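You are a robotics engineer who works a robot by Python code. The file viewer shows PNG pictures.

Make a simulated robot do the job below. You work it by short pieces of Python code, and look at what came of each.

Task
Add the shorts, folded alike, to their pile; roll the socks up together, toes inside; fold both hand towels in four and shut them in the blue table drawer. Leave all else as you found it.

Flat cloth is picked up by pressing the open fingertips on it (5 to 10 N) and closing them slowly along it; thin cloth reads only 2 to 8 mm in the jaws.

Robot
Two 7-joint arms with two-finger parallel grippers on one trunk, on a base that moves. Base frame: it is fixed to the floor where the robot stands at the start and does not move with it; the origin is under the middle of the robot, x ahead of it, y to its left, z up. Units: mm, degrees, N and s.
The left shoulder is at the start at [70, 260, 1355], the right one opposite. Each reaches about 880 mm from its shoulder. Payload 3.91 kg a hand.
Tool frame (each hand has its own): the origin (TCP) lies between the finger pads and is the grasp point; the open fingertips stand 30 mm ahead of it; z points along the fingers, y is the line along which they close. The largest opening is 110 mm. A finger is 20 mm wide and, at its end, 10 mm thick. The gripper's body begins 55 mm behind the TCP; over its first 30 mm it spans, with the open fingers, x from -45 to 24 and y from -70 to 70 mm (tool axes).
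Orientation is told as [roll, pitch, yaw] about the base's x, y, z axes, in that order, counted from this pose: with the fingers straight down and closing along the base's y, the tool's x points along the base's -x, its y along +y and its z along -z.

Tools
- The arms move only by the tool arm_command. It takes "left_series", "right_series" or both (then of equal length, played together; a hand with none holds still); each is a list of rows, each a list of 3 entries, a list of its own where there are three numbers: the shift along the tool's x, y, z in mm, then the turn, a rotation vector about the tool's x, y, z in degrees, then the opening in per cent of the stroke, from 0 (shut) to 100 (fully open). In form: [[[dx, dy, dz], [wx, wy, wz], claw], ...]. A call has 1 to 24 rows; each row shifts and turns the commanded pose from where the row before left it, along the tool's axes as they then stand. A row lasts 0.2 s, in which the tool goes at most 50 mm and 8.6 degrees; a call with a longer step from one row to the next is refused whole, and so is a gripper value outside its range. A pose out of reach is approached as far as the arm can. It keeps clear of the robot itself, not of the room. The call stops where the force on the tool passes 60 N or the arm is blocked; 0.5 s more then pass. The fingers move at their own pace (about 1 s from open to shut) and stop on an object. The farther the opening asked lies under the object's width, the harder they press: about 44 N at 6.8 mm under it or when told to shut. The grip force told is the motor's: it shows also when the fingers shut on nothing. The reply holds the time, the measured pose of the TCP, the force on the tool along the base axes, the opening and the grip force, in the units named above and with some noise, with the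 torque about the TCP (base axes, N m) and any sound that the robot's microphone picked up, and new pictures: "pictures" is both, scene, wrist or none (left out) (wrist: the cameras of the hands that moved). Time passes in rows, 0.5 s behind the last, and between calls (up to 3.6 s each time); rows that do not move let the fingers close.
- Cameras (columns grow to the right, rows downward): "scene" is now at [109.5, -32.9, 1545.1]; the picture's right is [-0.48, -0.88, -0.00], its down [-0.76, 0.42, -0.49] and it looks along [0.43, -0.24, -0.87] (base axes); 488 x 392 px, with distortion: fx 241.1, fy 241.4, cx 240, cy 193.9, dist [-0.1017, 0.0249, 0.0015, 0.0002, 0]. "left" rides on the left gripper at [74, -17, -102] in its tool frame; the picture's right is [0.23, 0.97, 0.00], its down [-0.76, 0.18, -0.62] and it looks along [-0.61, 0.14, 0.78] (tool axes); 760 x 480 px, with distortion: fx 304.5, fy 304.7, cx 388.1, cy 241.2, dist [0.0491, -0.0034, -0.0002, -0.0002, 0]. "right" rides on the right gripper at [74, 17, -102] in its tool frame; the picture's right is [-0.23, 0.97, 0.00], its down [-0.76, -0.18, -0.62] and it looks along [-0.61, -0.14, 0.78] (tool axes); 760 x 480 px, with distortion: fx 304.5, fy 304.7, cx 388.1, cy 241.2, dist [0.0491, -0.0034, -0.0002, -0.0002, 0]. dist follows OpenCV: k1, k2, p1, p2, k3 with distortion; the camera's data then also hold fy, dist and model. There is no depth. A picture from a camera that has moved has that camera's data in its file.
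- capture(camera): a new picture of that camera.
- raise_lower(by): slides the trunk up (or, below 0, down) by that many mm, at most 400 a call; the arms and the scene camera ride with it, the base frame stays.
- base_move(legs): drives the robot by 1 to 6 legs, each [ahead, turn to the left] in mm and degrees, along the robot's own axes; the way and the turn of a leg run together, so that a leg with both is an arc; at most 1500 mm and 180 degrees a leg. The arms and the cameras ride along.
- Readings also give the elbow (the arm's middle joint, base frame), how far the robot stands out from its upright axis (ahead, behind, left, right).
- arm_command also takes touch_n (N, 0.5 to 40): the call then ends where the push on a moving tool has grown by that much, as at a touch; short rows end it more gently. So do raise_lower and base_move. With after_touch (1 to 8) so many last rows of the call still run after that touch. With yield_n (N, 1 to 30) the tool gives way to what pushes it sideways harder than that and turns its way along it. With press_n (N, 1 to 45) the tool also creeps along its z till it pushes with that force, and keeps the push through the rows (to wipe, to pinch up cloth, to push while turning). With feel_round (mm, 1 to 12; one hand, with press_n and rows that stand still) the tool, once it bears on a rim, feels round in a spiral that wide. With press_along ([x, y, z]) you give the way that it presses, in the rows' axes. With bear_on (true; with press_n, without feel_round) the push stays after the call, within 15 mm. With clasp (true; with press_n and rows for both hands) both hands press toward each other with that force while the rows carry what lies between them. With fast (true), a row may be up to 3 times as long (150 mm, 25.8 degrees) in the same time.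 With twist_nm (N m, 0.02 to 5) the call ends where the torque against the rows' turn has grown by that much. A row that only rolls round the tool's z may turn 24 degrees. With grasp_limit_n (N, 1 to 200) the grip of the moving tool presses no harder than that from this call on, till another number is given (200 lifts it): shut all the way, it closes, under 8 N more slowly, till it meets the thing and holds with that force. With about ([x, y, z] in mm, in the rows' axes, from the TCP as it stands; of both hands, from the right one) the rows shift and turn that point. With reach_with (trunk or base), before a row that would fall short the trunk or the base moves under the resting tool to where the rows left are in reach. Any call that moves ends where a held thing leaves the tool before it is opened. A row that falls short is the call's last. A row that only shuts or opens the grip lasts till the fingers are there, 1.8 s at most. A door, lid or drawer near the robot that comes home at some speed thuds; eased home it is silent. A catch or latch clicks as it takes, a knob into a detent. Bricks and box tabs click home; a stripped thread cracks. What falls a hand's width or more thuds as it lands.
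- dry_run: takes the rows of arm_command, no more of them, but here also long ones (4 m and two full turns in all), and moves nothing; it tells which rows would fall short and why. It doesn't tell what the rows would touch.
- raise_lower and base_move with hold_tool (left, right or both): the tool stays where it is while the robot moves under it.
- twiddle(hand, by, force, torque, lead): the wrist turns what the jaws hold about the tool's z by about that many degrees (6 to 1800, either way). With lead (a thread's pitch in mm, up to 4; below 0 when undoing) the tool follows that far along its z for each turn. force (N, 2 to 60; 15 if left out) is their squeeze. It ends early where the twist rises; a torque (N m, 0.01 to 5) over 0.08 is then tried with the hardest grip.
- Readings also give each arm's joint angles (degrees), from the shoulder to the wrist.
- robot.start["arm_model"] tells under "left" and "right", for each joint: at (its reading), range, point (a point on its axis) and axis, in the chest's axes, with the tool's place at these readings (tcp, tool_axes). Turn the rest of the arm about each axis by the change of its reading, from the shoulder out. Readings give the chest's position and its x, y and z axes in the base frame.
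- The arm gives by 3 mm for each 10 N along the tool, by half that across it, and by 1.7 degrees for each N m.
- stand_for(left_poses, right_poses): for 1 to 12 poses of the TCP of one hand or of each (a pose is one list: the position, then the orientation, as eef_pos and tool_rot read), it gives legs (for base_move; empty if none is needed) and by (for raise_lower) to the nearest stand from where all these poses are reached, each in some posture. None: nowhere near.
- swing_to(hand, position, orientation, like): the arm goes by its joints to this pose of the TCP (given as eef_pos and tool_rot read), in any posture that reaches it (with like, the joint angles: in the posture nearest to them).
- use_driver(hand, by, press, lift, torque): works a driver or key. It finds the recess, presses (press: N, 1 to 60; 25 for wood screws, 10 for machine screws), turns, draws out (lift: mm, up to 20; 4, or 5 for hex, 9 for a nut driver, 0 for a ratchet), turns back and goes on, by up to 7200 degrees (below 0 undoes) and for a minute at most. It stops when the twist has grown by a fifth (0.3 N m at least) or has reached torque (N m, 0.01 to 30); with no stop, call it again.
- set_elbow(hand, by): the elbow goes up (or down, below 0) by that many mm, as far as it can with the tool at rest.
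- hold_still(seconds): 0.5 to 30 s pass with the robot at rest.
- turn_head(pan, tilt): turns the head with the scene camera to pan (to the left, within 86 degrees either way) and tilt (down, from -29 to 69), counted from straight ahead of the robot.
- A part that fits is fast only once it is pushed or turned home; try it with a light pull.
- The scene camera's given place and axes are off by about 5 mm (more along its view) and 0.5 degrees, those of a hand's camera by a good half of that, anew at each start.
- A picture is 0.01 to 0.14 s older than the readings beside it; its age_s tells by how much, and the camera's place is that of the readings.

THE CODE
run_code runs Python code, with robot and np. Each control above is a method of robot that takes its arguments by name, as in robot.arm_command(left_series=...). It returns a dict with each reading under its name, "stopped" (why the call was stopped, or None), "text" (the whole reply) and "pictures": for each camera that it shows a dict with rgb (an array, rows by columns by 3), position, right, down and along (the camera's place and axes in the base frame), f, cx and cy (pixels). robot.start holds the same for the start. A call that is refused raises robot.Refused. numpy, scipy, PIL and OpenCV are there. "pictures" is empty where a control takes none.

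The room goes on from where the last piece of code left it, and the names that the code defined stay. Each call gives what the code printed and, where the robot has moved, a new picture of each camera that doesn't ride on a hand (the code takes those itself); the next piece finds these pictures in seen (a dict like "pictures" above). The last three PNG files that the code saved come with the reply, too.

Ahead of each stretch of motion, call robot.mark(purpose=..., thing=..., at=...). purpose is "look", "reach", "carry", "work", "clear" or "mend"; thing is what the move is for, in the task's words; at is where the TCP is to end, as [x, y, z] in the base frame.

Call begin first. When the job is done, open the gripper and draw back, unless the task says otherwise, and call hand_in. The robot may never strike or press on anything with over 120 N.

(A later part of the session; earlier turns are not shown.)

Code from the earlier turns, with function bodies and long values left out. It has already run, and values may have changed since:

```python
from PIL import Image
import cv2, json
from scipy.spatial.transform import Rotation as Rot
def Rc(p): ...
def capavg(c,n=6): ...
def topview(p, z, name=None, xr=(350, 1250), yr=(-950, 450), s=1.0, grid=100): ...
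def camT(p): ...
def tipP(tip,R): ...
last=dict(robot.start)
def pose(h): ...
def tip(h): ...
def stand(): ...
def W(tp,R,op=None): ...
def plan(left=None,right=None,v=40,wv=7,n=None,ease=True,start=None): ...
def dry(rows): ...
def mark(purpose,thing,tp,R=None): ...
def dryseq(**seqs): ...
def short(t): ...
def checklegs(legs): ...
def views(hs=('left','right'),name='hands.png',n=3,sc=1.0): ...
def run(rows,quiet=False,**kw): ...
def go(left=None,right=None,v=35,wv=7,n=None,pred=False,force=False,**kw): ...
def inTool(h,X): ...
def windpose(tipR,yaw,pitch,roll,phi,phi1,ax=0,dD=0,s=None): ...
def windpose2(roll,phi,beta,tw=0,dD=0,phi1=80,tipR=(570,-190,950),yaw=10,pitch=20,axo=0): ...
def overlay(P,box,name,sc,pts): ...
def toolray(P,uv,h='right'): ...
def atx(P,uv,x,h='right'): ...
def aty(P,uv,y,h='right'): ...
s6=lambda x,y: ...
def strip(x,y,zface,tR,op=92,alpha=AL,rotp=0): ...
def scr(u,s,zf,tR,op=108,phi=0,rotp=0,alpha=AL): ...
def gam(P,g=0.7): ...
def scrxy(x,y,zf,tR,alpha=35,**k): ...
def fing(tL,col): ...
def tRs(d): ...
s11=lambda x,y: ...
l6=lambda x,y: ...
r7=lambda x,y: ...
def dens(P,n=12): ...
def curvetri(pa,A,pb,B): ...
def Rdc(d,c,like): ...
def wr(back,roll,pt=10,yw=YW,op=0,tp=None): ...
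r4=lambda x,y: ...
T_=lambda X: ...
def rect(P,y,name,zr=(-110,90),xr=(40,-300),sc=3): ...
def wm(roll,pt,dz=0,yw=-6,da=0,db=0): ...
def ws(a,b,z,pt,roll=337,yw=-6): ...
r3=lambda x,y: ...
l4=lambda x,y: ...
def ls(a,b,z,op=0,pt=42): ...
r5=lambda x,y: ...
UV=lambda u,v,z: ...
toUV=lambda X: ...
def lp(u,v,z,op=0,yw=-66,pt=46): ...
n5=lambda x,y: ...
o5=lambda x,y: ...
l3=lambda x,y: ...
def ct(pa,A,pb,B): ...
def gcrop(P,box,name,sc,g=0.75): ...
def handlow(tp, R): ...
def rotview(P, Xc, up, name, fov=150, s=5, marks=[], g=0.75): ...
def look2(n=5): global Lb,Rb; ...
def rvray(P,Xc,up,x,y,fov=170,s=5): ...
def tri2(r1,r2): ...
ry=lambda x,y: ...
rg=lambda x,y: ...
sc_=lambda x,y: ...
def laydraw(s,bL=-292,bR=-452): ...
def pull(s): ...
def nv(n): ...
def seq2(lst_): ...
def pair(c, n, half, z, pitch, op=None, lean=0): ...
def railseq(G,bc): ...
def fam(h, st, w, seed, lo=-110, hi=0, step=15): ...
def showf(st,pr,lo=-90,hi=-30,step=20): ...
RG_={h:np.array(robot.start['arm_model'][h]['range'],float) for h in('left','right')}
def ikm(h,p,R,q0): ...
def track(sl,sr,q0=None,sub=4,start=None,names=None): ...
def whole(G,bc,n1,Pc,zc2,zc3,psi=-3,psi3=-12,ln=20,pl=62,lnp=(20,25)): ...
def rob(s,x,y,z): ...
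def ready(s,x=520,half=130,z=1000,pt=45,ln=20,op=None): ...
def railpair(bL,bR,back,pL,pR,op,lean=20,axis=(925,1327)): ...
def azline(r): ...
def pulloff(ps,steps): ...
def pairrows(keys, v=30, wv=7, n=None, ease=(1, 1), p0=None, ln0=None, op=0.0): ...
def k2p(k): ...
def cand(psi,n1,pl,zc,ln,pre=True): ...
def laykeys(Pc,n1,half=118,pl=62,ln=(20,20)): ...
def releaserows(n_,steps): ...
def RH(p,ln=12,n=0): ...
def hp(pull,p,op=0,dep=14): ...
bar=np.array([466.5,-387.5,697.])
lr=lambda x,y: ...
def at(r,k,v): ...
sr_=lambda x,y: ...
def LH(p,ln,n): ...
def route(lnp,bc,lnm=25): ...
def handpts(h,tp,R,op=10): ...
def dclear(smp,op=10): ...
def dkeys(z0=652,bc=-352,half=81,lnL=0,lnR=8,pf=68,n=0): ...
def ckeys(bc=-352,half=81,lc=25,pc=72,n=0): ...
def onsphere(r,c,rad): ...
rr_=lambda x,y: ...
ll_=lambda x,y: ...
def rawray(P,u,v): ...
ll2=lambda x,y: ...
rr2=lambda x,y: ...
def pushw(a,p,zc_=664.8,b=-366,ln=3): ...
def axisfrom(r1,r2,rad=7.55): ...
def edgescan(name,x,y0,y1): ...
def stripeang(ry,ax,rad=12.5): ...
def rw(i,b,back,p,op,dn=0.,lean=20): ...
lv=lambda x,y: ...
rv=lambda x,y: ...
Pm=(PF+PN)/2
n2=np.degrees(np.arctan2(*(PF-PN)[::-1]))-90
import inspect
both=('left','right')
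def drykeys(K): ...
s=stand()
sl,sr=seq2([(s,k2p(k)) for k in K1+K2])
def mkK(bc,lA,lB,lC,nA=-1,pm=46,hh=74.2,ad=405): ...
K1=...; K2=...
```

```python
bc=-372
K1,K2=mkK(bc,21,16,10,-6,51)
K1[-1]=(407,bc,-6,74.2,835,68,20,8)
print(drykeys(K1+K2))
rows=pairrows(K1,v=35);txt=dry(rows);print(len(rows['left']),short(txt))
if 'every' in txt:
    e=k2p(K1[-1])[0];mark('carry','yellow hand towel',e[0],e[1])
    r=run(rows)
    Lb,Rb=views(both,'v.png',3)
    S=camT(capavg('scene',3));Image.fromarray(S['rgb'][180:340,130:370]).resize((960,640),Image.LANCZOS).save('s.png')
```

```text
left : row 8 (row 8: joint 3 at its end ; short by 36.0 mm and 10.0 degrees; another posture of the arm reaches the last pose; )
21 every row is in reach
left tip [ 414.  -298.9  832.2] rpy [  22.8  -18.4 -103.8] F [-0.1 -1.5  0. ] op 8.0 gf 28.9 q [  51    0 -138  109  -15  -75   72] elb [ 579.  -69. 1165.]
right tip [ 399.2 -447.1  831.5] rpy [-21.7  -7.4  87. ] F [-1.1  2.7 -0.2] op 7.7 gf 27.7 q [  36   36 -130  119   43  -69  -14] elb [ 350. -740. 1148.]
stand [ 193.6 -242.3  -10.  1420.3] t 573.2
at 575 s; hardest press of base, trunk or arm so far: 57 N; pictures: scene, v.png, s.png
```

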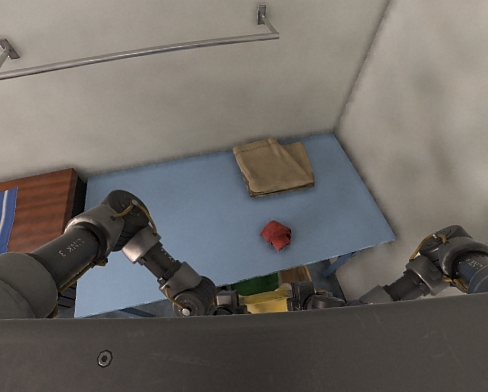

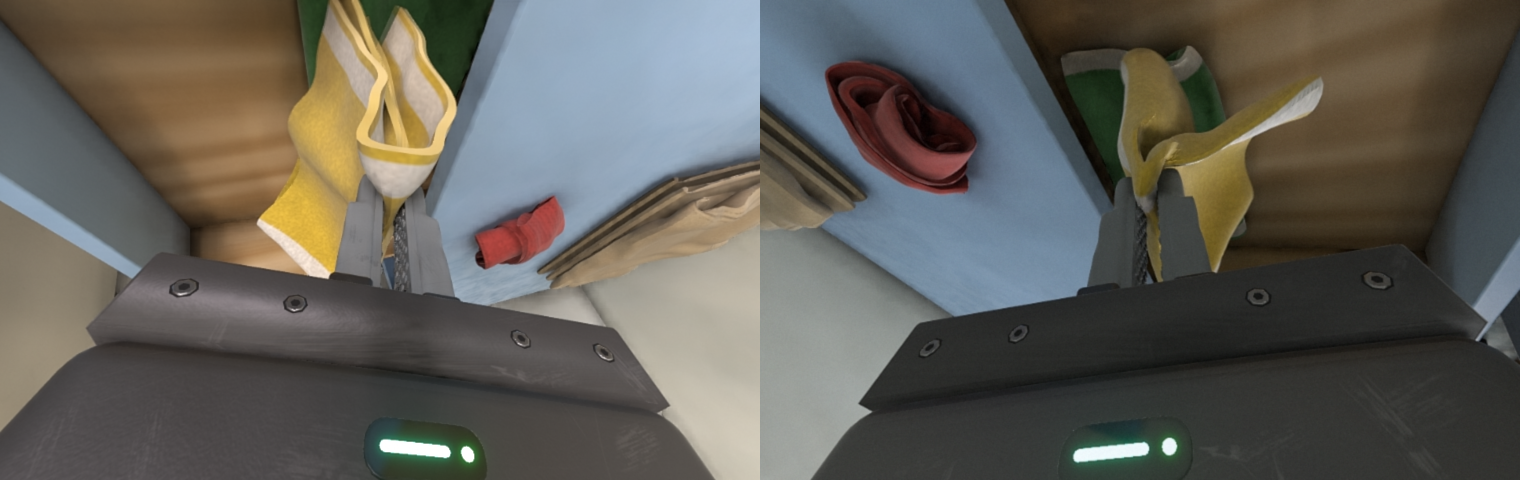

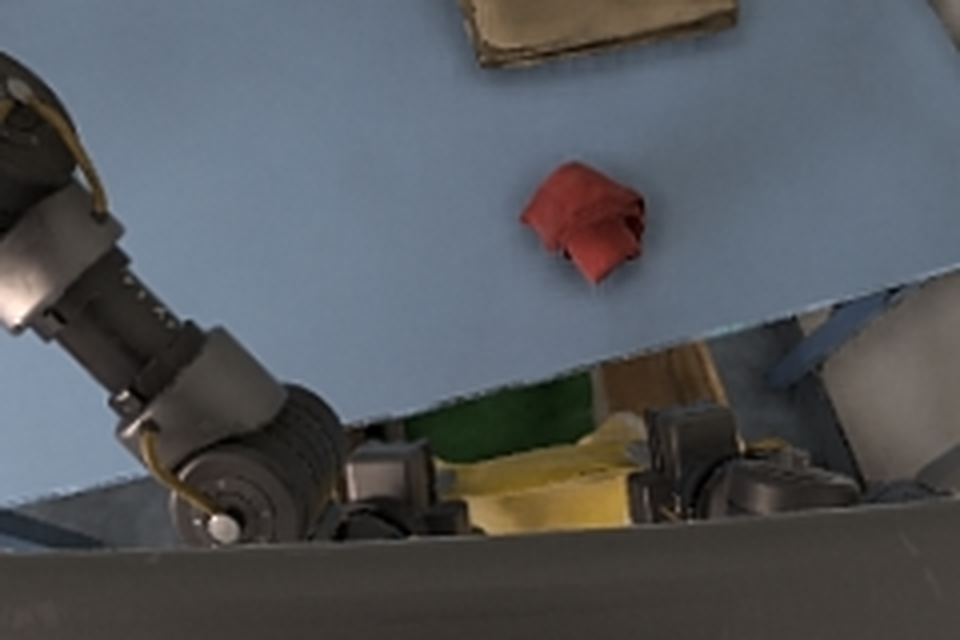

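```python
Lb,Rb=[camT(capavg(h,5)) for h in both]
Image.fromarray(np.hstack([Lb['rgb'][0:300,200:520],Rb['rgb'][0:300,290:610]])).resize((1920,900),Image.LANCZOS).save('v.png')
print(Lb['position'],Rb['position'])
```

```text
[ 373.21466313 -179.96070466  919.        ] [ 329.74058731 -531.73684759  937.4       ]
at 575 s; hardest press of base, trunk or arm so far: 57 N; pictures: v.png
```

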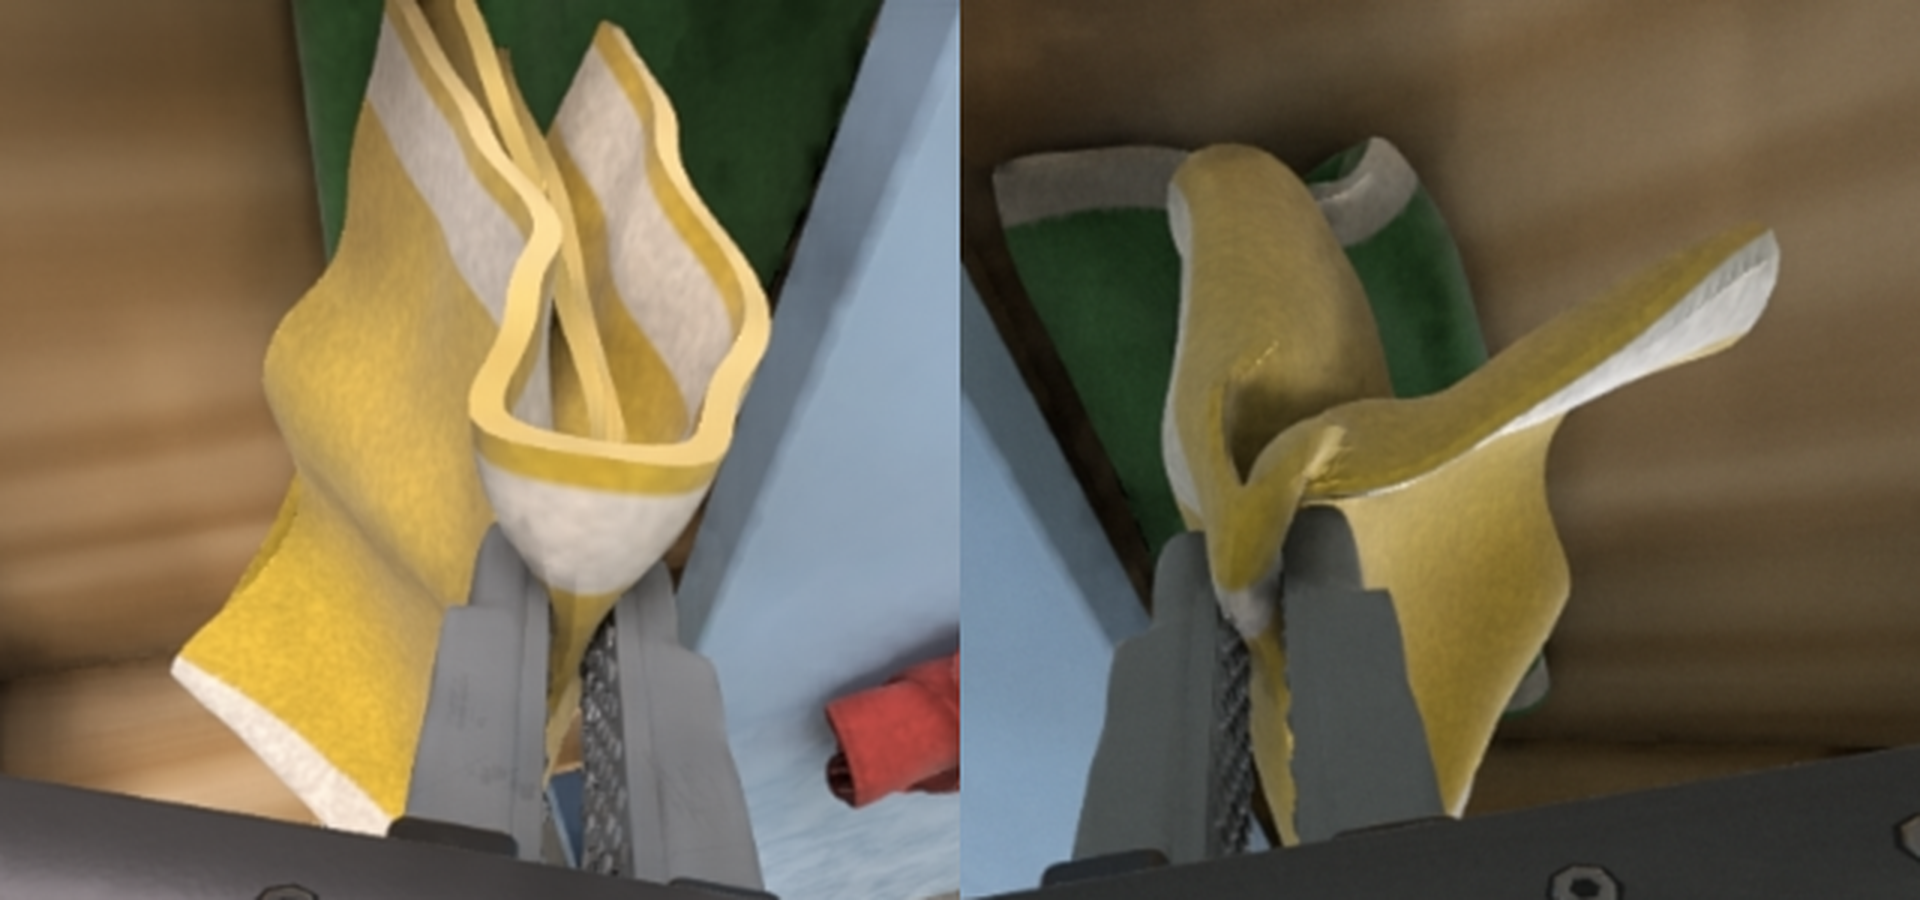

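```python
def pray(P,u,v):
    K=np.array([[P['f'],0,P['cx']],[0,P['fy'],P['cy']],[0,0,1]]);x=cv2.undistortPoints(np.array([[[u,v]]],float),K,np.array(P['dist'],float))[0,0]
    d=Rc(P).T@np.r_[x,1];return np.array(P['position'],float),d/np.linalg.norm(d)
print('near R corner',tri2(pray(Lb,258.3,221.7),pray(Rb,560,78.3)),tri2(pray(Lb,258.3,221.7),pray(Rb,551.7,111.7)))
print('bulge',tri2(pray(Lb,288.5,121),pray(Rb,493,196)))
tl,tr=tip('left'),tip('right')
print('far L corner',[at(pray(Lb,402,7),2,z) for z in(730,715,700)])
print('near L corner',[at(pray(Lb,330,0),2,z) for z in(730,715,700)])
print('far R corner',[at(pray(Rb,383,48),2,z) for z in(730,715,700)])
print(tl,tr)
```

```text
near R corner (array([ 326.48701194, -445.29616852,  733.95316819]), np.float64(0.12784127996685532)) (array([ 329.29898705, -431.43264836,  743.63034847]), np.float64(0.8532489794066918))
bulge (array([ 373.18767413, -347.25187696,  715.93036334]), np.float64(1.910560510911819))
far L corner [array([ 448.7, -268.3,  730. ]), array([ 454.7, -275.3,  715. ]), array([ 460.7, -282.3,  700. ])]
near L corner [array([ 407.9, -264.5,  730. ]), array([ 410.6, -271.2,  715. ]), array([ 413.4, -277.9,  700. ])]
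far R corner [array([ 426.8, -483.9,  730. ]), array([ 433.8, -480.4,  715. ]), array([ 440.8, -476.9,  700. ])]
[ 414.00770082 -298.88668479  832.15798508] [ 399.23484411 -447.09988217  831.45818068]
at 575 s; hardest press of base, trunk or arm so far: 57 N; pictures: none, as the robot has not moved
```

```python
def kk(a,z,pL,pR,lL,lR,n,b=None,half=74.3):
    b=bc if b is None else b
    return pair((a,b),n,half,z,pL,lean=(lL,lR))[0],pair((a,b),n,half,z,pR,lean=(lL,lR))[1]
def trial(ws):
    rows=plan(left=[w[0] for w in ws],right=[w[1] for w in ws],v=30,wv=6)
    P=plan.smp;sp=[np.linalg.norm((P['left'][0][i]+30*P['left'][1][i][:,2])-(P['right'][0][i]+30*P['right'][1][i][:,2])) for i in range(len(P['left'][0]))]
    print(len(rows['left']),short(dry(rows))[:260],dclear(plan.smp),np.round([min(sp),max(sp)],1));return rows
for pL,pR,lL,n_ in((51,38,21,-6),(54,38,20,-6),(54,42,18,-7),(56,36,16,-7)):
    ws=[kk(422,810,pL+7,pR+12,lL,8,n_),kk(434,783,pL,pR,lL,8,n_),kk(404,762,pL+1,pR+2,lL,8,n_),kk(368,738,pL+9,pR+14,16,7,n_*.7),kk(325,712,72,70,10,6,n_*.4),kk(287,693,82,81,5,5,-1),kk(269,684,85,85,3,4,-1)]
    trial(ws)
```

```text
15 every row is in reach {'ldfront': 11, 'ltable': 29, 'rdfront': 10} [148.6 148.9]
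15 every row is in reach {'ldfront': 11, 'ltable': 29, 'rdfront': 10} [148.6 148.9]
14 every row is in reach {'ldfront': 11, 'ltable': 25, 'rdfront': 10} [148.5 148.9]
16 every row is in reach {'ldfront': 11, 'ltable': 25, 'rdfront': 10} [148.5 148.9]
at 575 s; hardest press of base, trunk or arm so far: 57 N; pictures: scene
```

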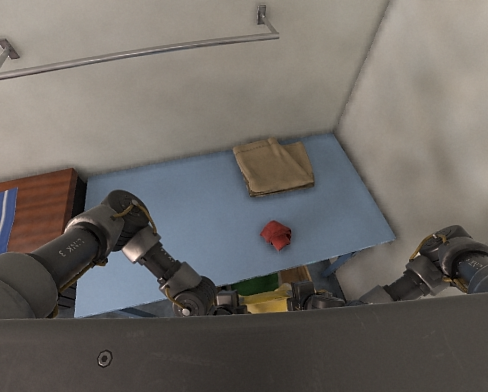

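```python
pL,pR,lL,n_=52,37,20.5,-6
ws=[kk(422,810,pL+7,pR+12,lL,8,n_),kk(434,783,pL,pR,lL,8,n_),kk(404,762,pL+1,pR+2,lL,8,n_),kk(368,738,pL+9,pR+14,16,7,n_*.7),kk(325,712,72,70,10,6,n_*.4),kk(287,693,82,81,5,5,-1),kk(269,684,85,85,3,4,-1)]
mark('carry','yellow hand towel',ws[-1][0][0],ws[-1][0][1])
r=go(left=[w[0] for w in ws[:3]],right=[w[1] for w in ws[:3]],v=22,wv=5)
Lb,Rb=views(both,'v.png',3)
```

```text
left tip [ 412.  -297.6  762.4] rpy [  39.1  -16.3 -108.7] F [ 0.1 -1.3  0.7] op 8.0 gf 28.3 q [ -6  12 -87  85  50 -34 -50] elb [ 278.   55. 1046.]
right tip [ 396.6 -445.7  762.6] rpy [-51.5  -5.   90.6] F [-1.5  4.  -0.2] op 7.7 gf 26.2 q [   1   28 -106   85   71  -26  -47] elb [ 184. -662. 1073.]
stand [ 193.6 -242.3  -10.  1420.1] t 579.9
at 580 s; hardest press of base, trunk or arm so far: 57 N; pictures: scene, v.png
```

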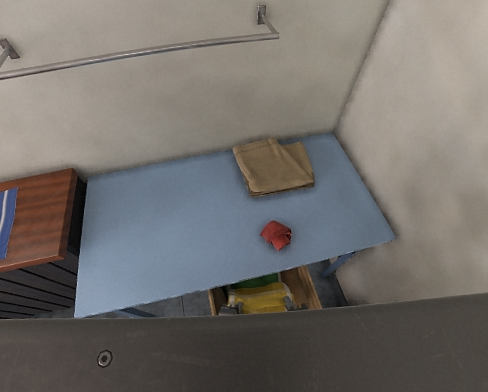

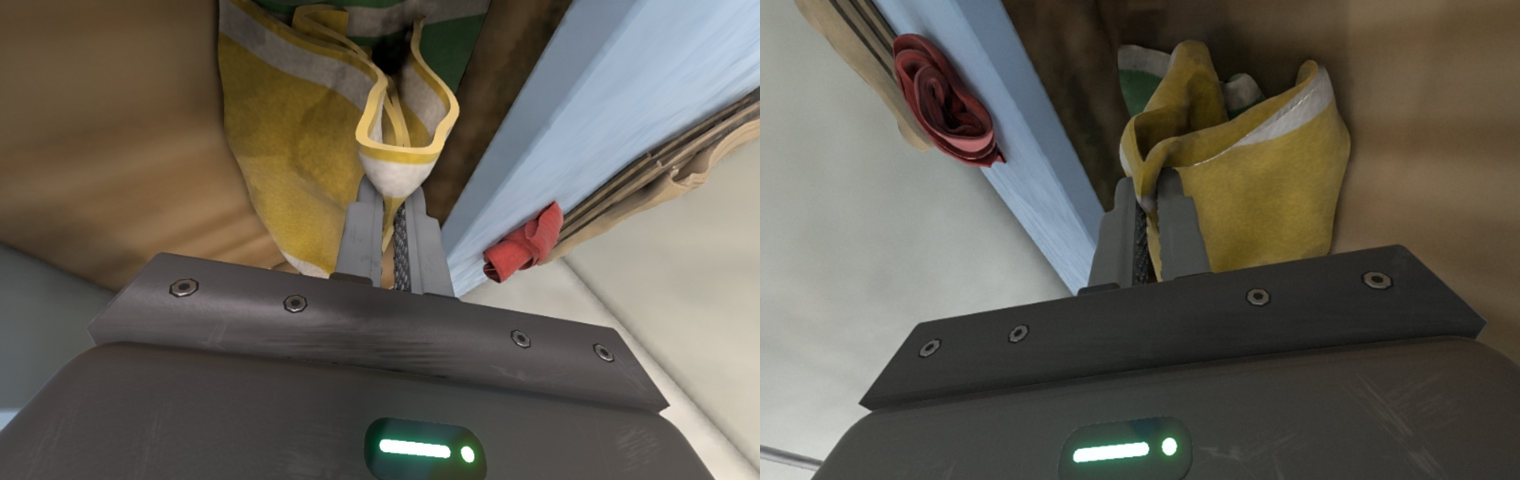

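```python
Lb,Rb=[camT(capavg(h,6)) for h in both]
a=rotview(Lb,[420,-330,700],[0,0,1],'a.png',fov=260,s=3.4,g=0.7)
b=rotview(Rb,[410,-430,700],[0,0,1],'b.png',fov=260,s=3.4,g=0.6)
Image.fromarray(np.hstack([np.array(a),np.array(b)])).save('v.png')
import os;os.remove('a.png');os.remove('b.png')
print(Lb['position'],Rb['position'])
print('near R corner',[at(pray(Rb,550,61),2,z) for z in(680,665,655)])
print('near edge',[at(pray(Rb,590,140),2,z) for z in(680,665,655)],[at(pray(Rb,573,245),2,z) for z in(680,665,655)])
print('near L',[at(pray(Lb,219,30),2,z) for z in(680,665,655)],[at(pray(Lb,225,140),2,z) for z in(680,665,655)])
```

```text
[ 350.52153905 -175.6153486   830.8       ] [ 283.13048192 -526.08458465  824.4       ]
near R corner [array([ 366.1, -472.8,  680. ]), array([ 374.7, -467.2,  665. ]), array([ 380.4, -463.5,  655. ])]
near edge [array([ 344.9, -438.6,  680. ]), array([ 351.3, -429.5,  665. ]), array([ 355.6, -423.4,  655. ])] [array([ 345.4, -368.4,  680. ]), array([ 351.9, -352. ,  665. ]), array([ 356.2, -341.1,  655. ])]
near L [array([ 373.1, -261.6,  680. ]), array([ 375.4, -270.2,  665. ]), array([ 376.9, -275.9,  655. ])] [array([ 356.4, -316.2,  680. ]), array([ 357. , -330.2,  665. ]), array([ 357.4, -339.5,  655. ])]
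at 580 s; hardest press of base, trunk or arm so far: 57 N; pictures: v.png
```

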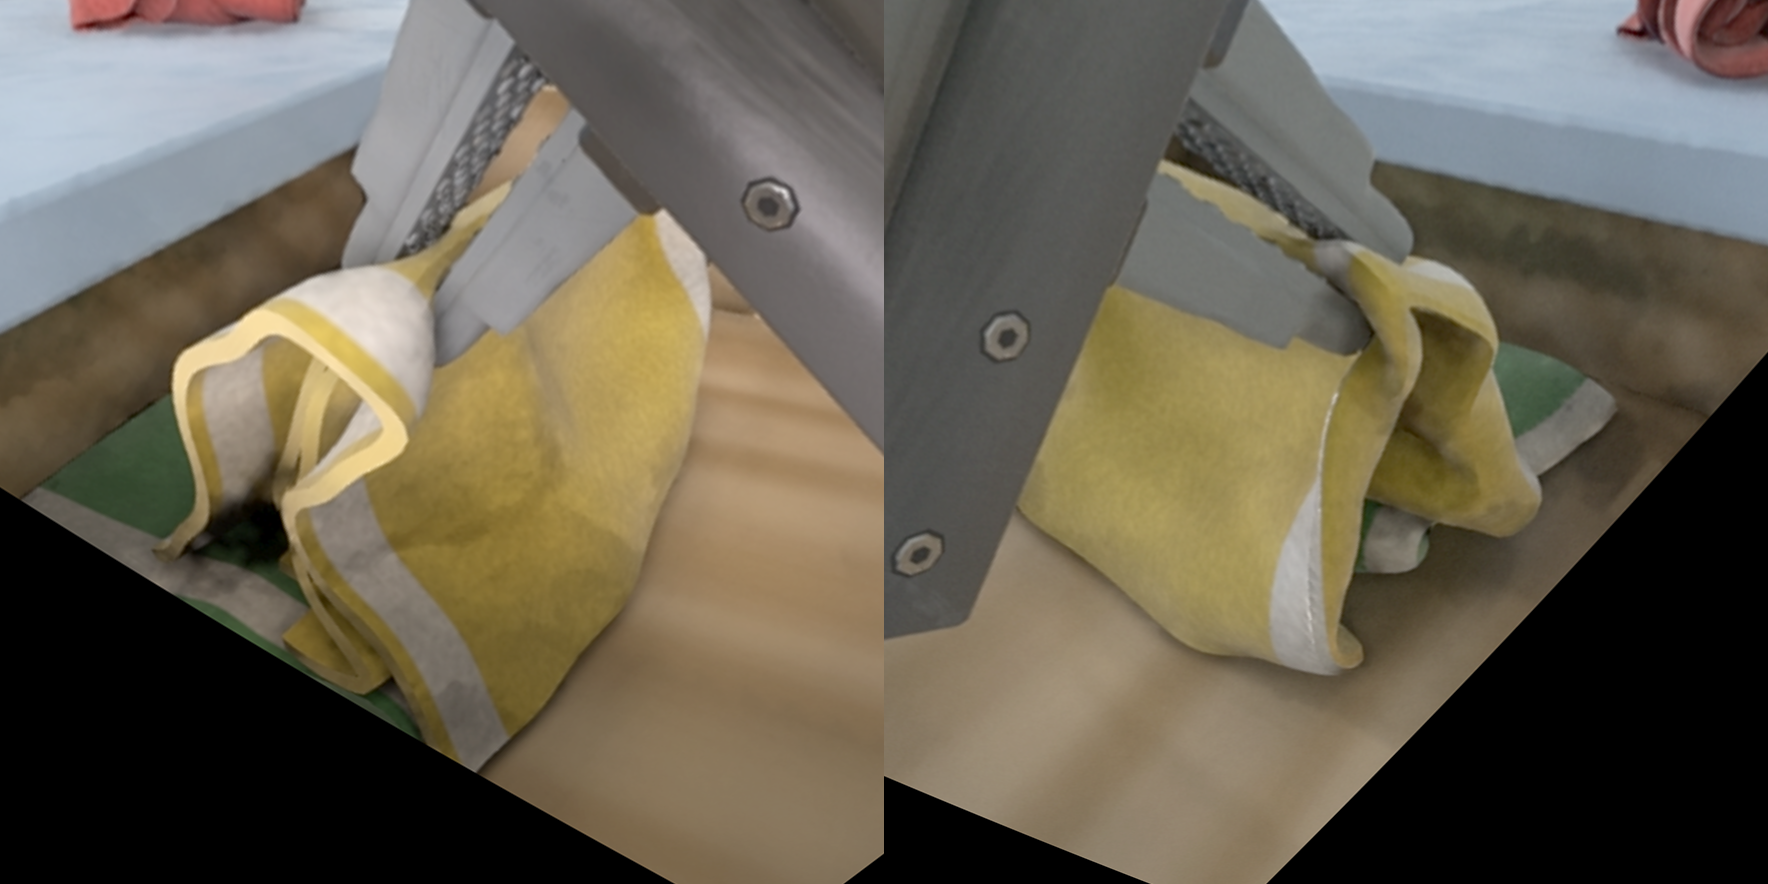

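```python
ws=[kk(365,761,55,42,19,8,-5),kk(328,755,61,52,16,7,-4),kk(303,729,72,68,10,6,-2.5),kk(282,700,81,80,5,5,-1),kk(269,684,85,85,3,4,-1)]
rows=trial(ws)
rows=plan(left=[w[0] for w in ws[:2]],right=[w[1] for w in ws[:2]],v=20,wv=5);c=dclear(plan.smp);print(c)
if min(list(c.values())+[99])>=10:
    r=go(left=[w[0] for w in ws[:2]],right=[w[1] for w in ws[:2]],v=20,wv=5)
    Lb,Rb=[camT(capavg(h,5)) for h in both]
    a=rotview(Lb,[365,-330,700],[0,0,1],'a.png',fov=260,s=3.4,g=0.7)
    b=rotview(Rb,[360,-430,700],[0,0,1],'b.png',fov=260,s=3.4,g=0.6)
    Image.fromarray(np.hstack([np.array(a),np.array(b)])).save('v.png');os.remove('a.png');os.remove('b.png')
```

```text
10 every row is in reach {'ldfront': 11, 'rdfront': 10} [148.6 148.9]
{'rdfront': 32}
left tip [ 334.4 -298.2  755.1] rpy [  30.1  -13.9 -102. ] F [-0.  -0.7  0.1] op 8.0 gf 29.0 q [  -5    7 -100   82   63  -46  -46] elb [ 270.   25. 1043.]
right tip [ 322.2 -446.1  754.8] rpy [-38.3  -5.6  90.1] F [-1.4  2.8 -0.8] op 7.7 gf 26.2 q [  -5   33 -102   94   65  -32  -50] elb [ 150. -685. 1088.]
stand [ 193.6 -242.3  -10.  1420.2] t 582.9
at 583 s; hardest press of base, trunk or arm so far: 57 N; pictures: scene, v.png
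```

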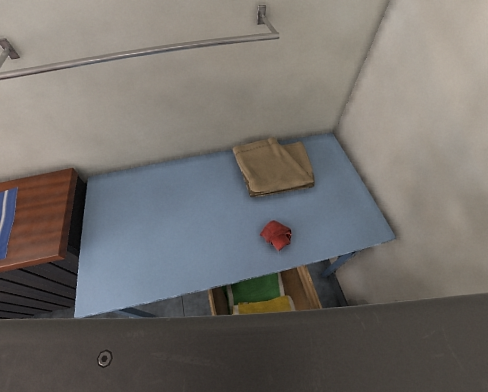

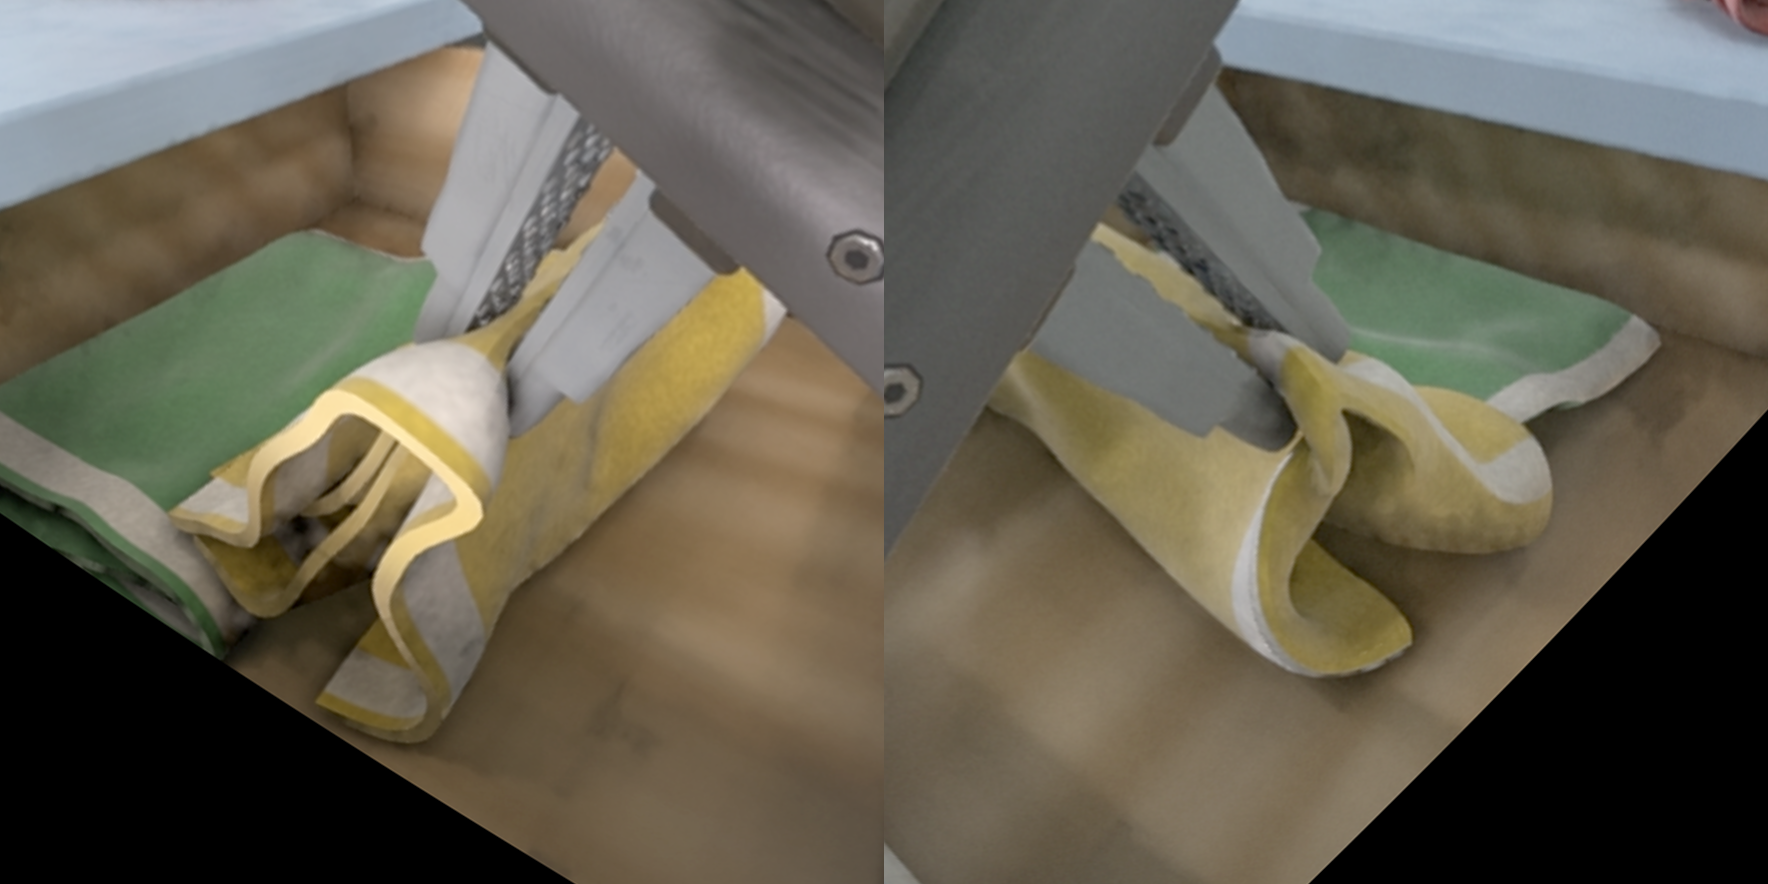

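```python
rl=lambda x,y:rvray(Lb,[365,-330,700],[0,0,1],x,y,fov=260,s=3.4)
rr_=lambda x,y:rvray(Rb,[360,-430,700],[0,0,1],x-884,y,fov=260,s=3.4)
print('near L outer corner',at(rl(317,705),2,657),'heel',at(rl(420,742),2,653))
print('far L outer corner',[at(rl(172,515),2,z) for z in(700,685,675)])
print('inner corner',[at(rl(198,540),2,z) for z in(690,675,665)],[at(rl(212,472),2,z) for z in(690,675,665)])
print('near R corner',at(rr_(1410,637),2,660),'heel',at(rr_(1320,676),2,653))
print('far R corner',[at(rr_(1550,490),2,z) for z in(690,675,660)])
for a_,z_,p_ in((269,684,85),(260,684,90),(255,684,92),(250,684,95),(255,690,90),(248,690,95),(252,686,97)):
    w=kk(a_,z_,p_,p_,3,4,-1);sm={h:([tipP(w[i][0],w[i][1])],[w[i][1]]) for i,h in enumerate(both)}
    print(a_,z_,p_,dclear(sm),dclear(sm,33))
```

```text
near L outer corner [ 361.9 -261.8  657. ] heel [ 333.8 -269.6  653. ]
far L outer corner [array([ 409.1, -266.7,  700. ]), array([ 423.4, -275.2,  685. ]), array([ 432.9, -280.8,  675. ])]
inner corner [array([ 405.3, -269.5,  690. ]), array([ 418.3, -277.7,  675. ]), array([ 427. , -283.1,  665. ])] [array([ 422.4, -291.4,  690. ]), array([ 437. , -301.7,  675. ]), array([ 446.8, -308.7,  665. ])]
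near R corner [ 342.5 -473.1  660. ] heel [ 320.5 -457.1  653. ]
far R corner [array([ 391. , -488.6,  690. ]), array([ 407.4, -484.6,  675. ]), array([ 423.8, -480.6,  660. ])]
269 684 85 {'ldfront': 11, 'rdfront': 10} {'ldfront': 6, 'rdfront': 3}
260 684 90 {'ldfront': 13, 'rdfront': 10} {'ldfront': 2, 'rdfront': 0}
255 684 92 {'ldfront': 10, 'rdfront': 8} {'ldfront': 0, 'rdfront': 0}
250 684 95 {'ldfront': 7, 'rdfront': 5} {'ldfront': 0, 'rdfront': 0}
255 690 90 {'ldfront': 8, 'rdfront': 5} {'ldfront': 0, 'rdfront': 0}
248 690 95 {'ldfront': 5, 'rdfront': 3} {'ldfront': 0, 'rdfront': 0}
252 686 97 {'ldfront': 10, 'rdfront': 8} {'ldfront': 0, 'rdfront': 0}
at 583 s; hardest press of base, trunk or arm so far: 57 N; pictures: none, as the robot has not moved
```

```python
ws=[kk(303,745,68,63,12,6,-3.5),kk(277,730,80,79,7,5,-3),kk(263,714,88,88,4,4,-2.5),kk(260,694,90,90.5,3,4,-2)]
rows=trial(ws);c=dclear(plan.smp)
if min(list(c.values())+[99])>=7:
    r=go(left=[w[0] for w in ws],right=[w[1] for w in ws],v=18,wv=5)
    Lb,Rb=[camT(capavg(h,5)) for h in both]
    a=rotview(Lb,[320,-330,680],[0,0,1],'a.png',fov=260,s=3.4,g=0.7)
    b=rotview(Rb,[320,-430,680],[0,0,1],'b.png',fov=260,s=3.4,g=0.6)
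    Image.fromarray(np.hstack([np.array(a),np.array(b)])).save('v.png');os.remove('a.png');os.remove('b.png')
    Image.fromarray(np.hstack([Lb['rgb'],Rb['rgb']])).save('h.png')
```

```text
37 every row is in reach {'ldfront': 14, 'rdfront': 6} [148.4 148.6]
at 583 s; hardest press of base, trunk or arm so far: 57 N; pictures: scene
```

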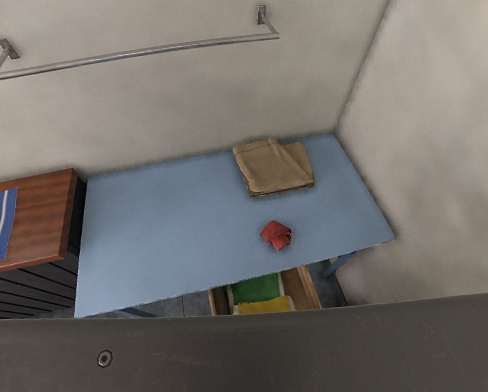

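```python
ws=[kk(303,745,68,63,12,6,-3.5),kk(278,730,80,80,7,5,-3),kk(264,714,88,88.5,4,4,-2.5),kk(260.5,694,89.9,89.9,3,4,-2)]
print([[round(np.degrees(Rot.from_matrix(a_[i][1].T@b_[i][1]).magnitude())) for i in(0,1)] for a_,b_ in zip(ws[:-1],ws[1:])])
rows=trial(ws);c=dclear(plan.smp)
if min(list(c.values())+[99])>=7 and len(rows['left'])<16:
    r=go(left=[w[0] for w in ws],right=[w[1] for w in ws],v=18,wv=5)
    Lb,Rb=[camT(capavg(h,5)) for h in both]
    a=rotview(Lb,[320,-330,680],[0,0,1],'a.png',fov=260,s=3.4,g=0.7)
    b=rotview(Rb,[320,-430,680],[0,0,1],'b.png',fov=260,s=3.4,g=0.6)
    Image.fromarray(np.hstack([np.array(a),np.array(b)])).save('v.png');os.remove('a.png');os.remove('b.png')
    Image.fromarray(np.hstack([Lb['rgb'],Rb['rgb']])).save('h.png')
```

```text
[[13, 17], [9, 9], [2, 1]]
8 every row is in reach {'ldfront': 15, 'rdfront': 9} [148.4 148.6]
left tip [ 262.7 -298.5  693.6] rpy [ -0.1  -3.3 -91.7] F [ 0.1 -1.2  0.5] op 7.7 gf 27.7 q [-13   0 -74  74  28 -64 -35] elb [ 224.  -17. 1050.]
right tip [ 257.3 -445.9  694.8] rpy [-0.3 -3.9 87.9] F [-0.1  1.7  0.7] op 7.3 gf 25.1 q [ -1  35 -81  96  -8 -56  -8] elb [ 180. -703. 1094.]
stand [ 193.6 -242.3  -10.  1420.5] t 585.5
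at 585 s; hardest press of base, trunk or arm so far: 57 N; pictures: scene, v.png, h.png
```

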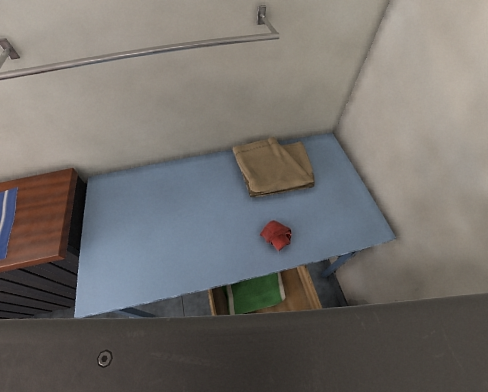

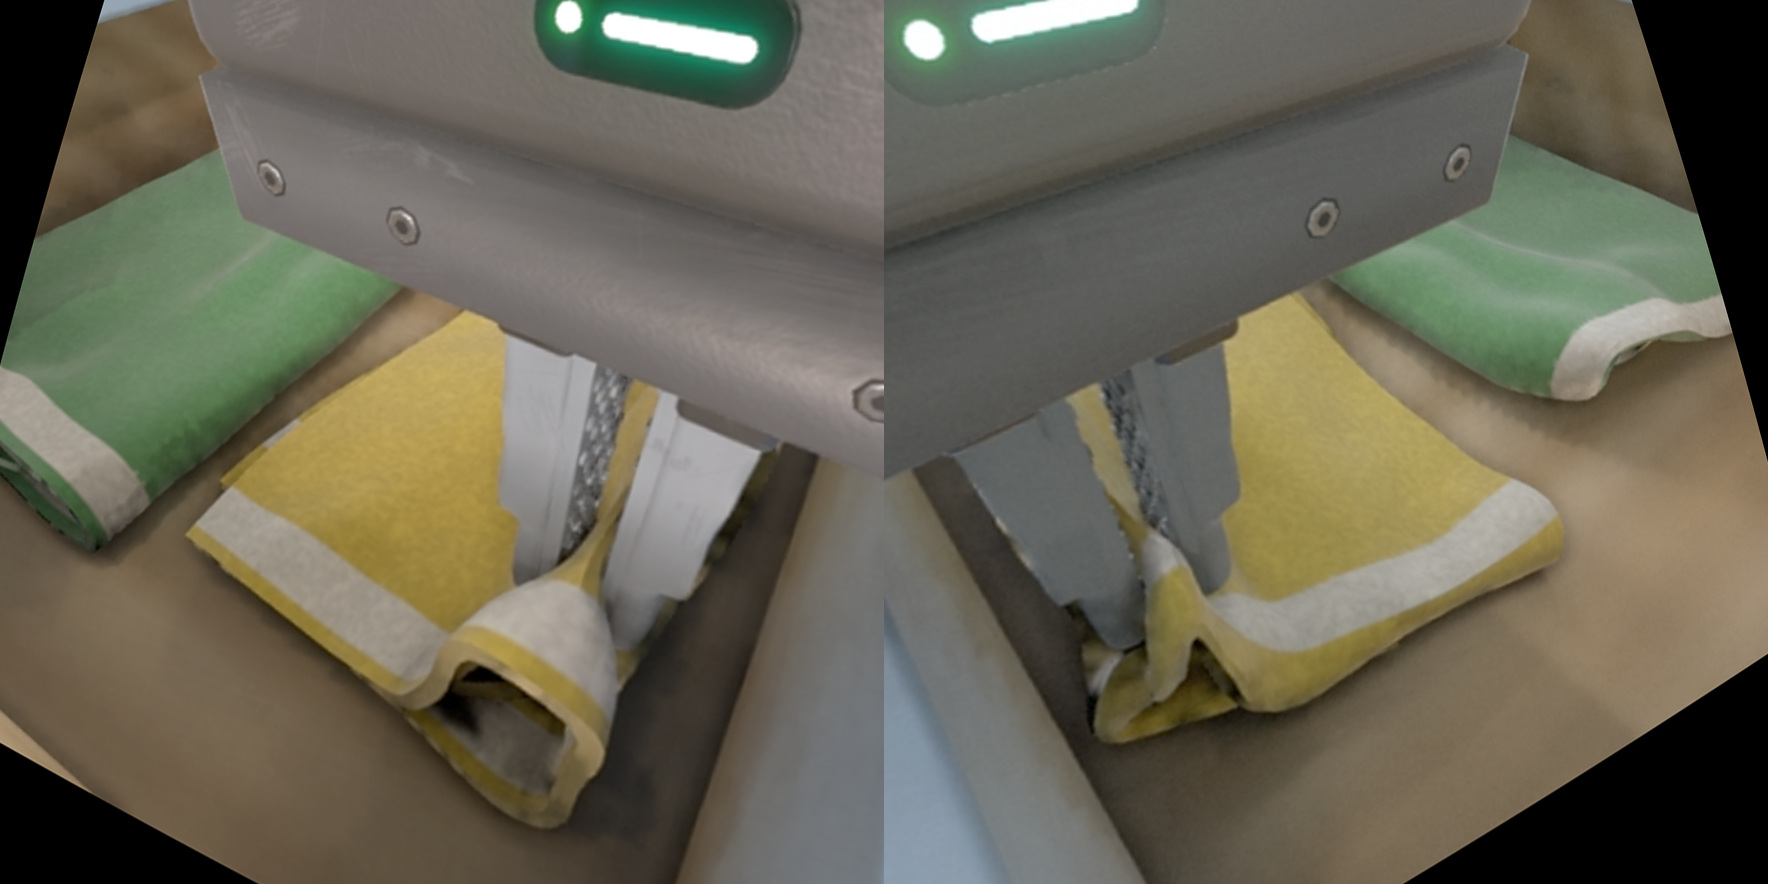

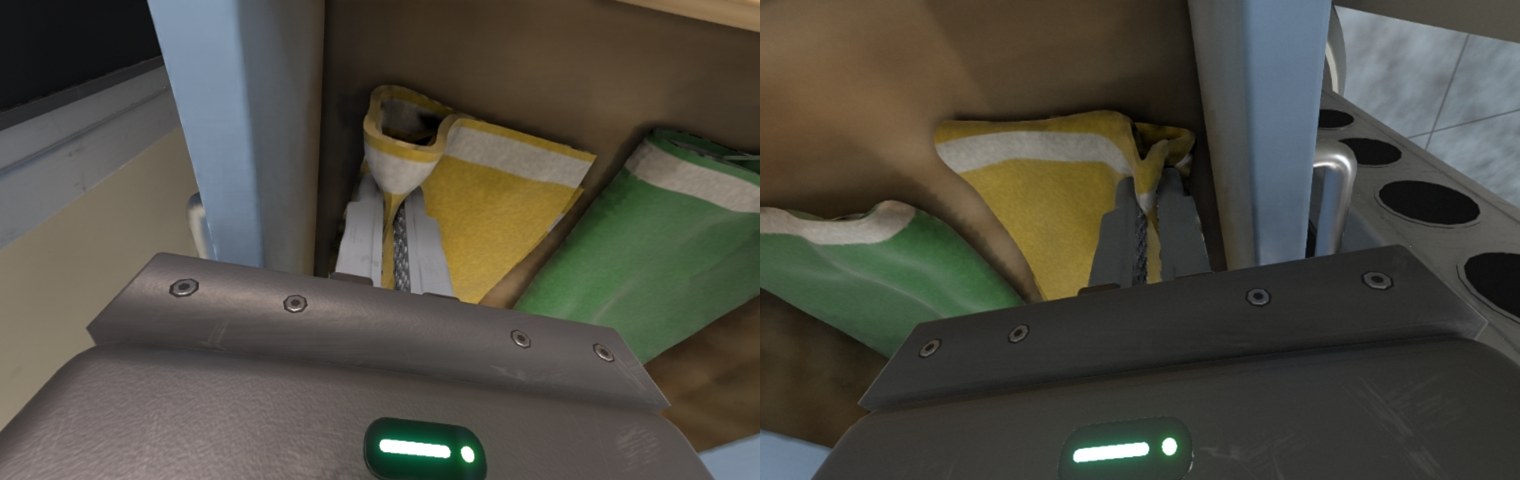

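```python
mark('clear','yellow hand towel',tip('left')+[32,0,120],pose('left')[1])
rows=releaserows(0,[(-3,0,14),(-5,1,24),(-3,4,30),(0,12,30),(0,22,30),(0,30,30),(-8,32,34),(-12,18,40)])
txt=robot.dry_run(**{h+'_series':rows[h] for h in rows})['text'];print(short(txt))
if 'every' in txt:
    r=run(rows,grasp_limit_n=200)
    Lb,Rb=[camT(capavg(h,5)) for h in both]
    Image.fromarray(np.hstack([Lb['rgb'],Rb['rgb']])).save('h.png')
    g=lambda im:(255*(im/255.)**0.7).astype(np.uint8)
    Image.fromarray(g(np.hstack([topview(P,668,None,(200,600),(-570,-190),2.2,50) for P in(Lb,Rb)]))).save('t.png')
```

```text
every row is in reach
left tip [ 293.9 -298.4  813.3] rpy [ -0.2  -2.9 -91.7] F [ 0.3 -0.1  0.2] op 40.2 gf 0.0 q [  3   6 -97 100  48 -92 -33] elb [ 323.    3. 1040.]
right tip [ 289.6 -445.5  812.5] rpy [-0.2 -4.1 87.9] F [-0.1  0.3  0.3] op 40.2 gf 0.0 q [ -7  33 -51 119 -72 -73  32] elb [ 161. -690. 1088.]
stand [ 193.6 -242.3  -10.  1419.4] t 588.1
at 588 s; hardest press of base, trunk or arm so far: 57 N; pictures: scene, h.png, t.png
```

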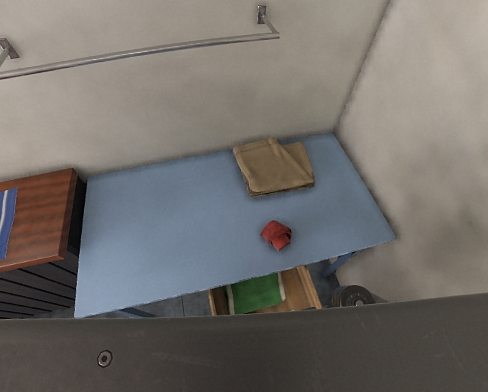

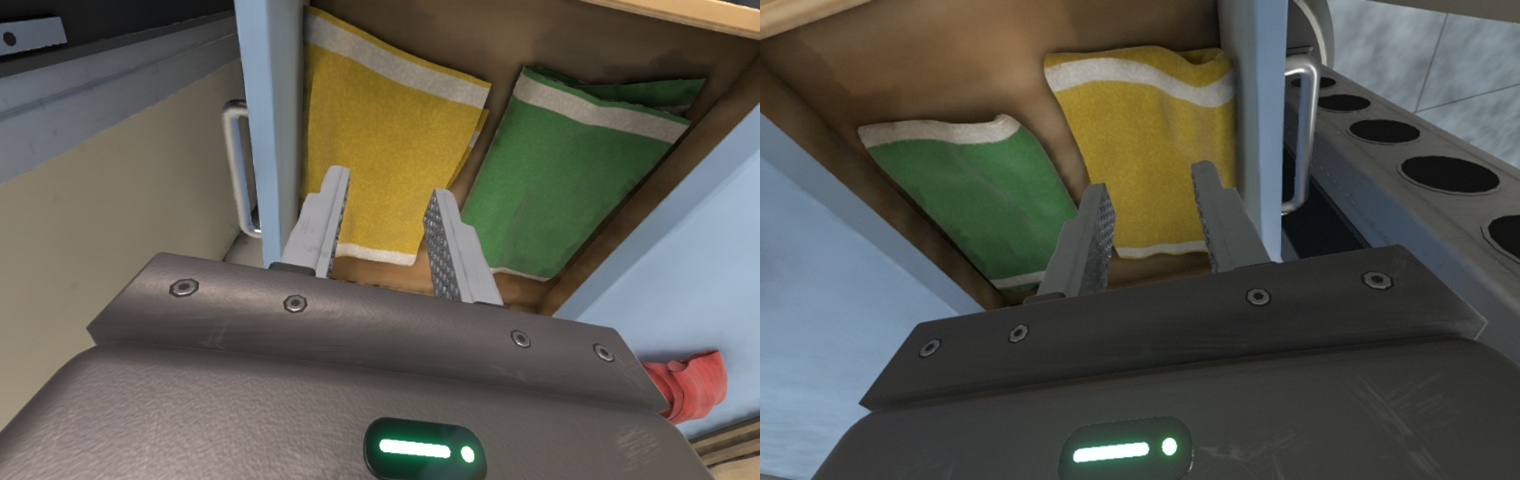

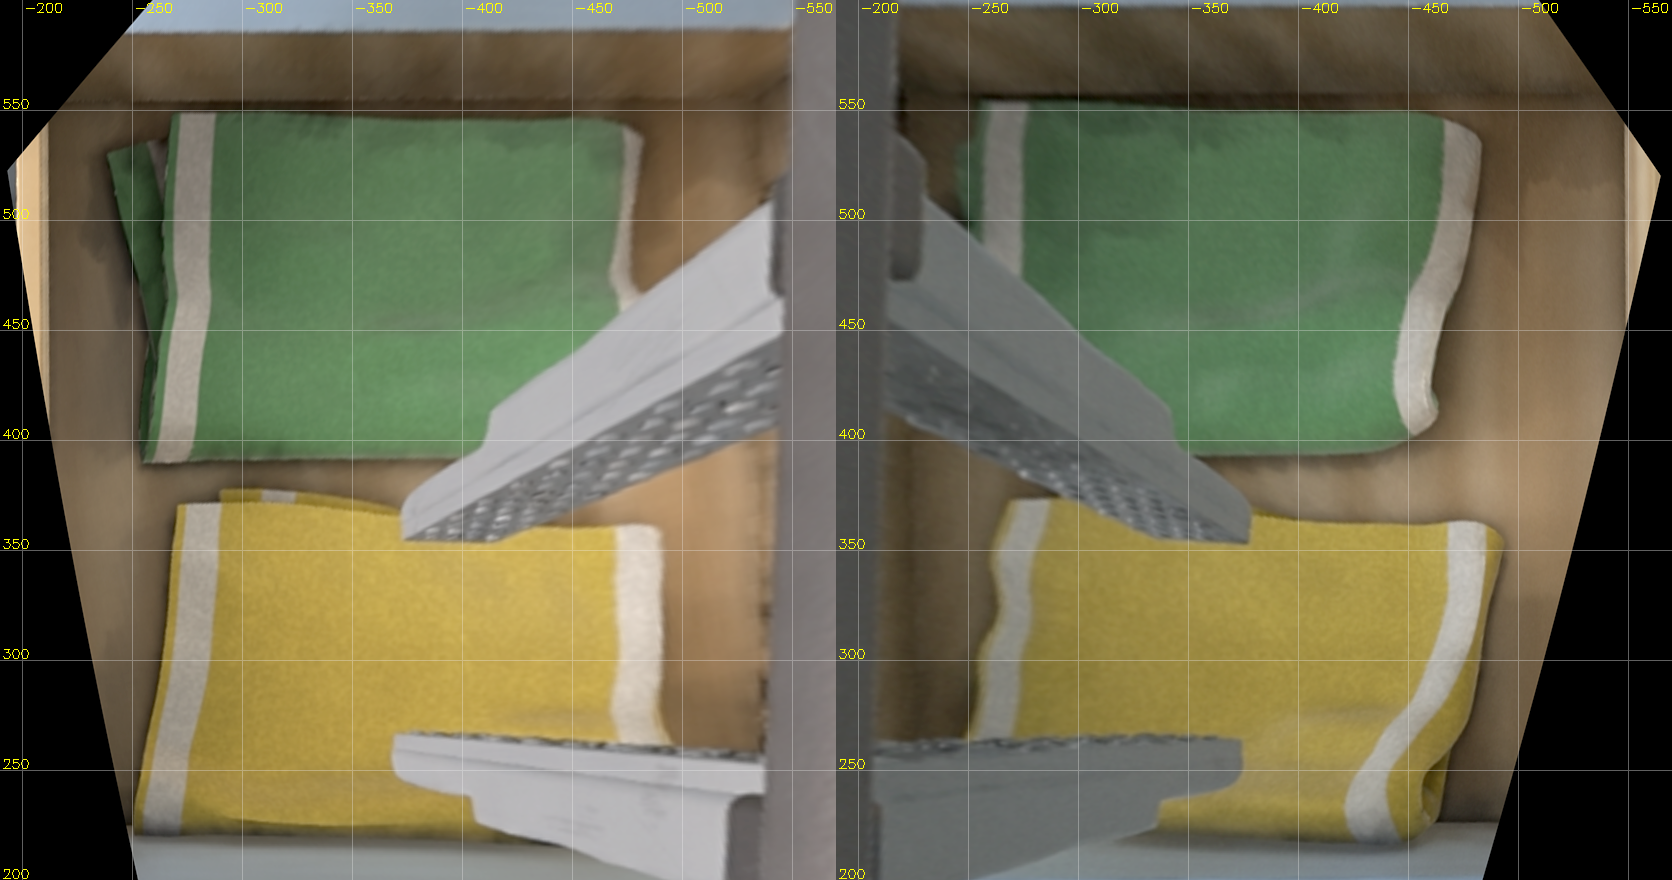

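```python
g=lambda im:(255*(im/255.)**0.8).astype(np.uint8)
Image.fromarray(g(np.hstack([topview(P,697,None,(130,270),(-500,-260),3.6,20) for P in(Lb,Rb)]))).save('t.png')
print(bar,hp(295,73)[0],hp(0,44)[0])
s=stand()
LW=[W([380,-235,825],LH(80,22,-14),50),W([440,-185,860],LH(74,30,-22),55),W([500,-90,900],LH(70,30,-28),60)]
RW=[W([235,-425,815],RH(84,7),36),W([160,-392,780],RH(76,11),34),W(hp(295,73)[0]-RH(73)[:,2]*45,RH(73),32)]
o=track([(s,w[0],w[1]) for w in LW],[(s,w[0],w[1]) for w in RW])
rows=plan(left=LW,right=RW,v=32,wv=6.5);print(len(rows['left']),short(dry(rows)),dclear(plan.smp,36))
print(short(dryseq(right=[(s,w[0],w[1]) for w in RW+[hp(295,73),hp(220,68),hp(150,60),hp(70,50),hp(0,44)]])))
```

```text
[ 466.5 -387.5  697. ] [ 175.50375754 -384.58923633  683.90429916] [ 476.350687   -384.58923633  687.48730214]
1 (0, [-20, 19, -44, 115, -20, -64, -29]) (0, [5, 41, -109, 121, 43, -69, -38]) {}
2 (0, [-11, 32, -36, 119, -49, -44, -8]) (0, [-8, 35, -115, 107, 63, -48, -49]) {}
3 (0, [-7, 48, -29, 121, -56, -26, -6]) (0, [-7, 32, -114, 93, 53, -40, -36]) {}
12 every row is in reach {'rdfront': 16}
every row is in reach
at 588 s; hardest press of base, trunk or arm so far: 57 N; pictures: scene, t.png
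```

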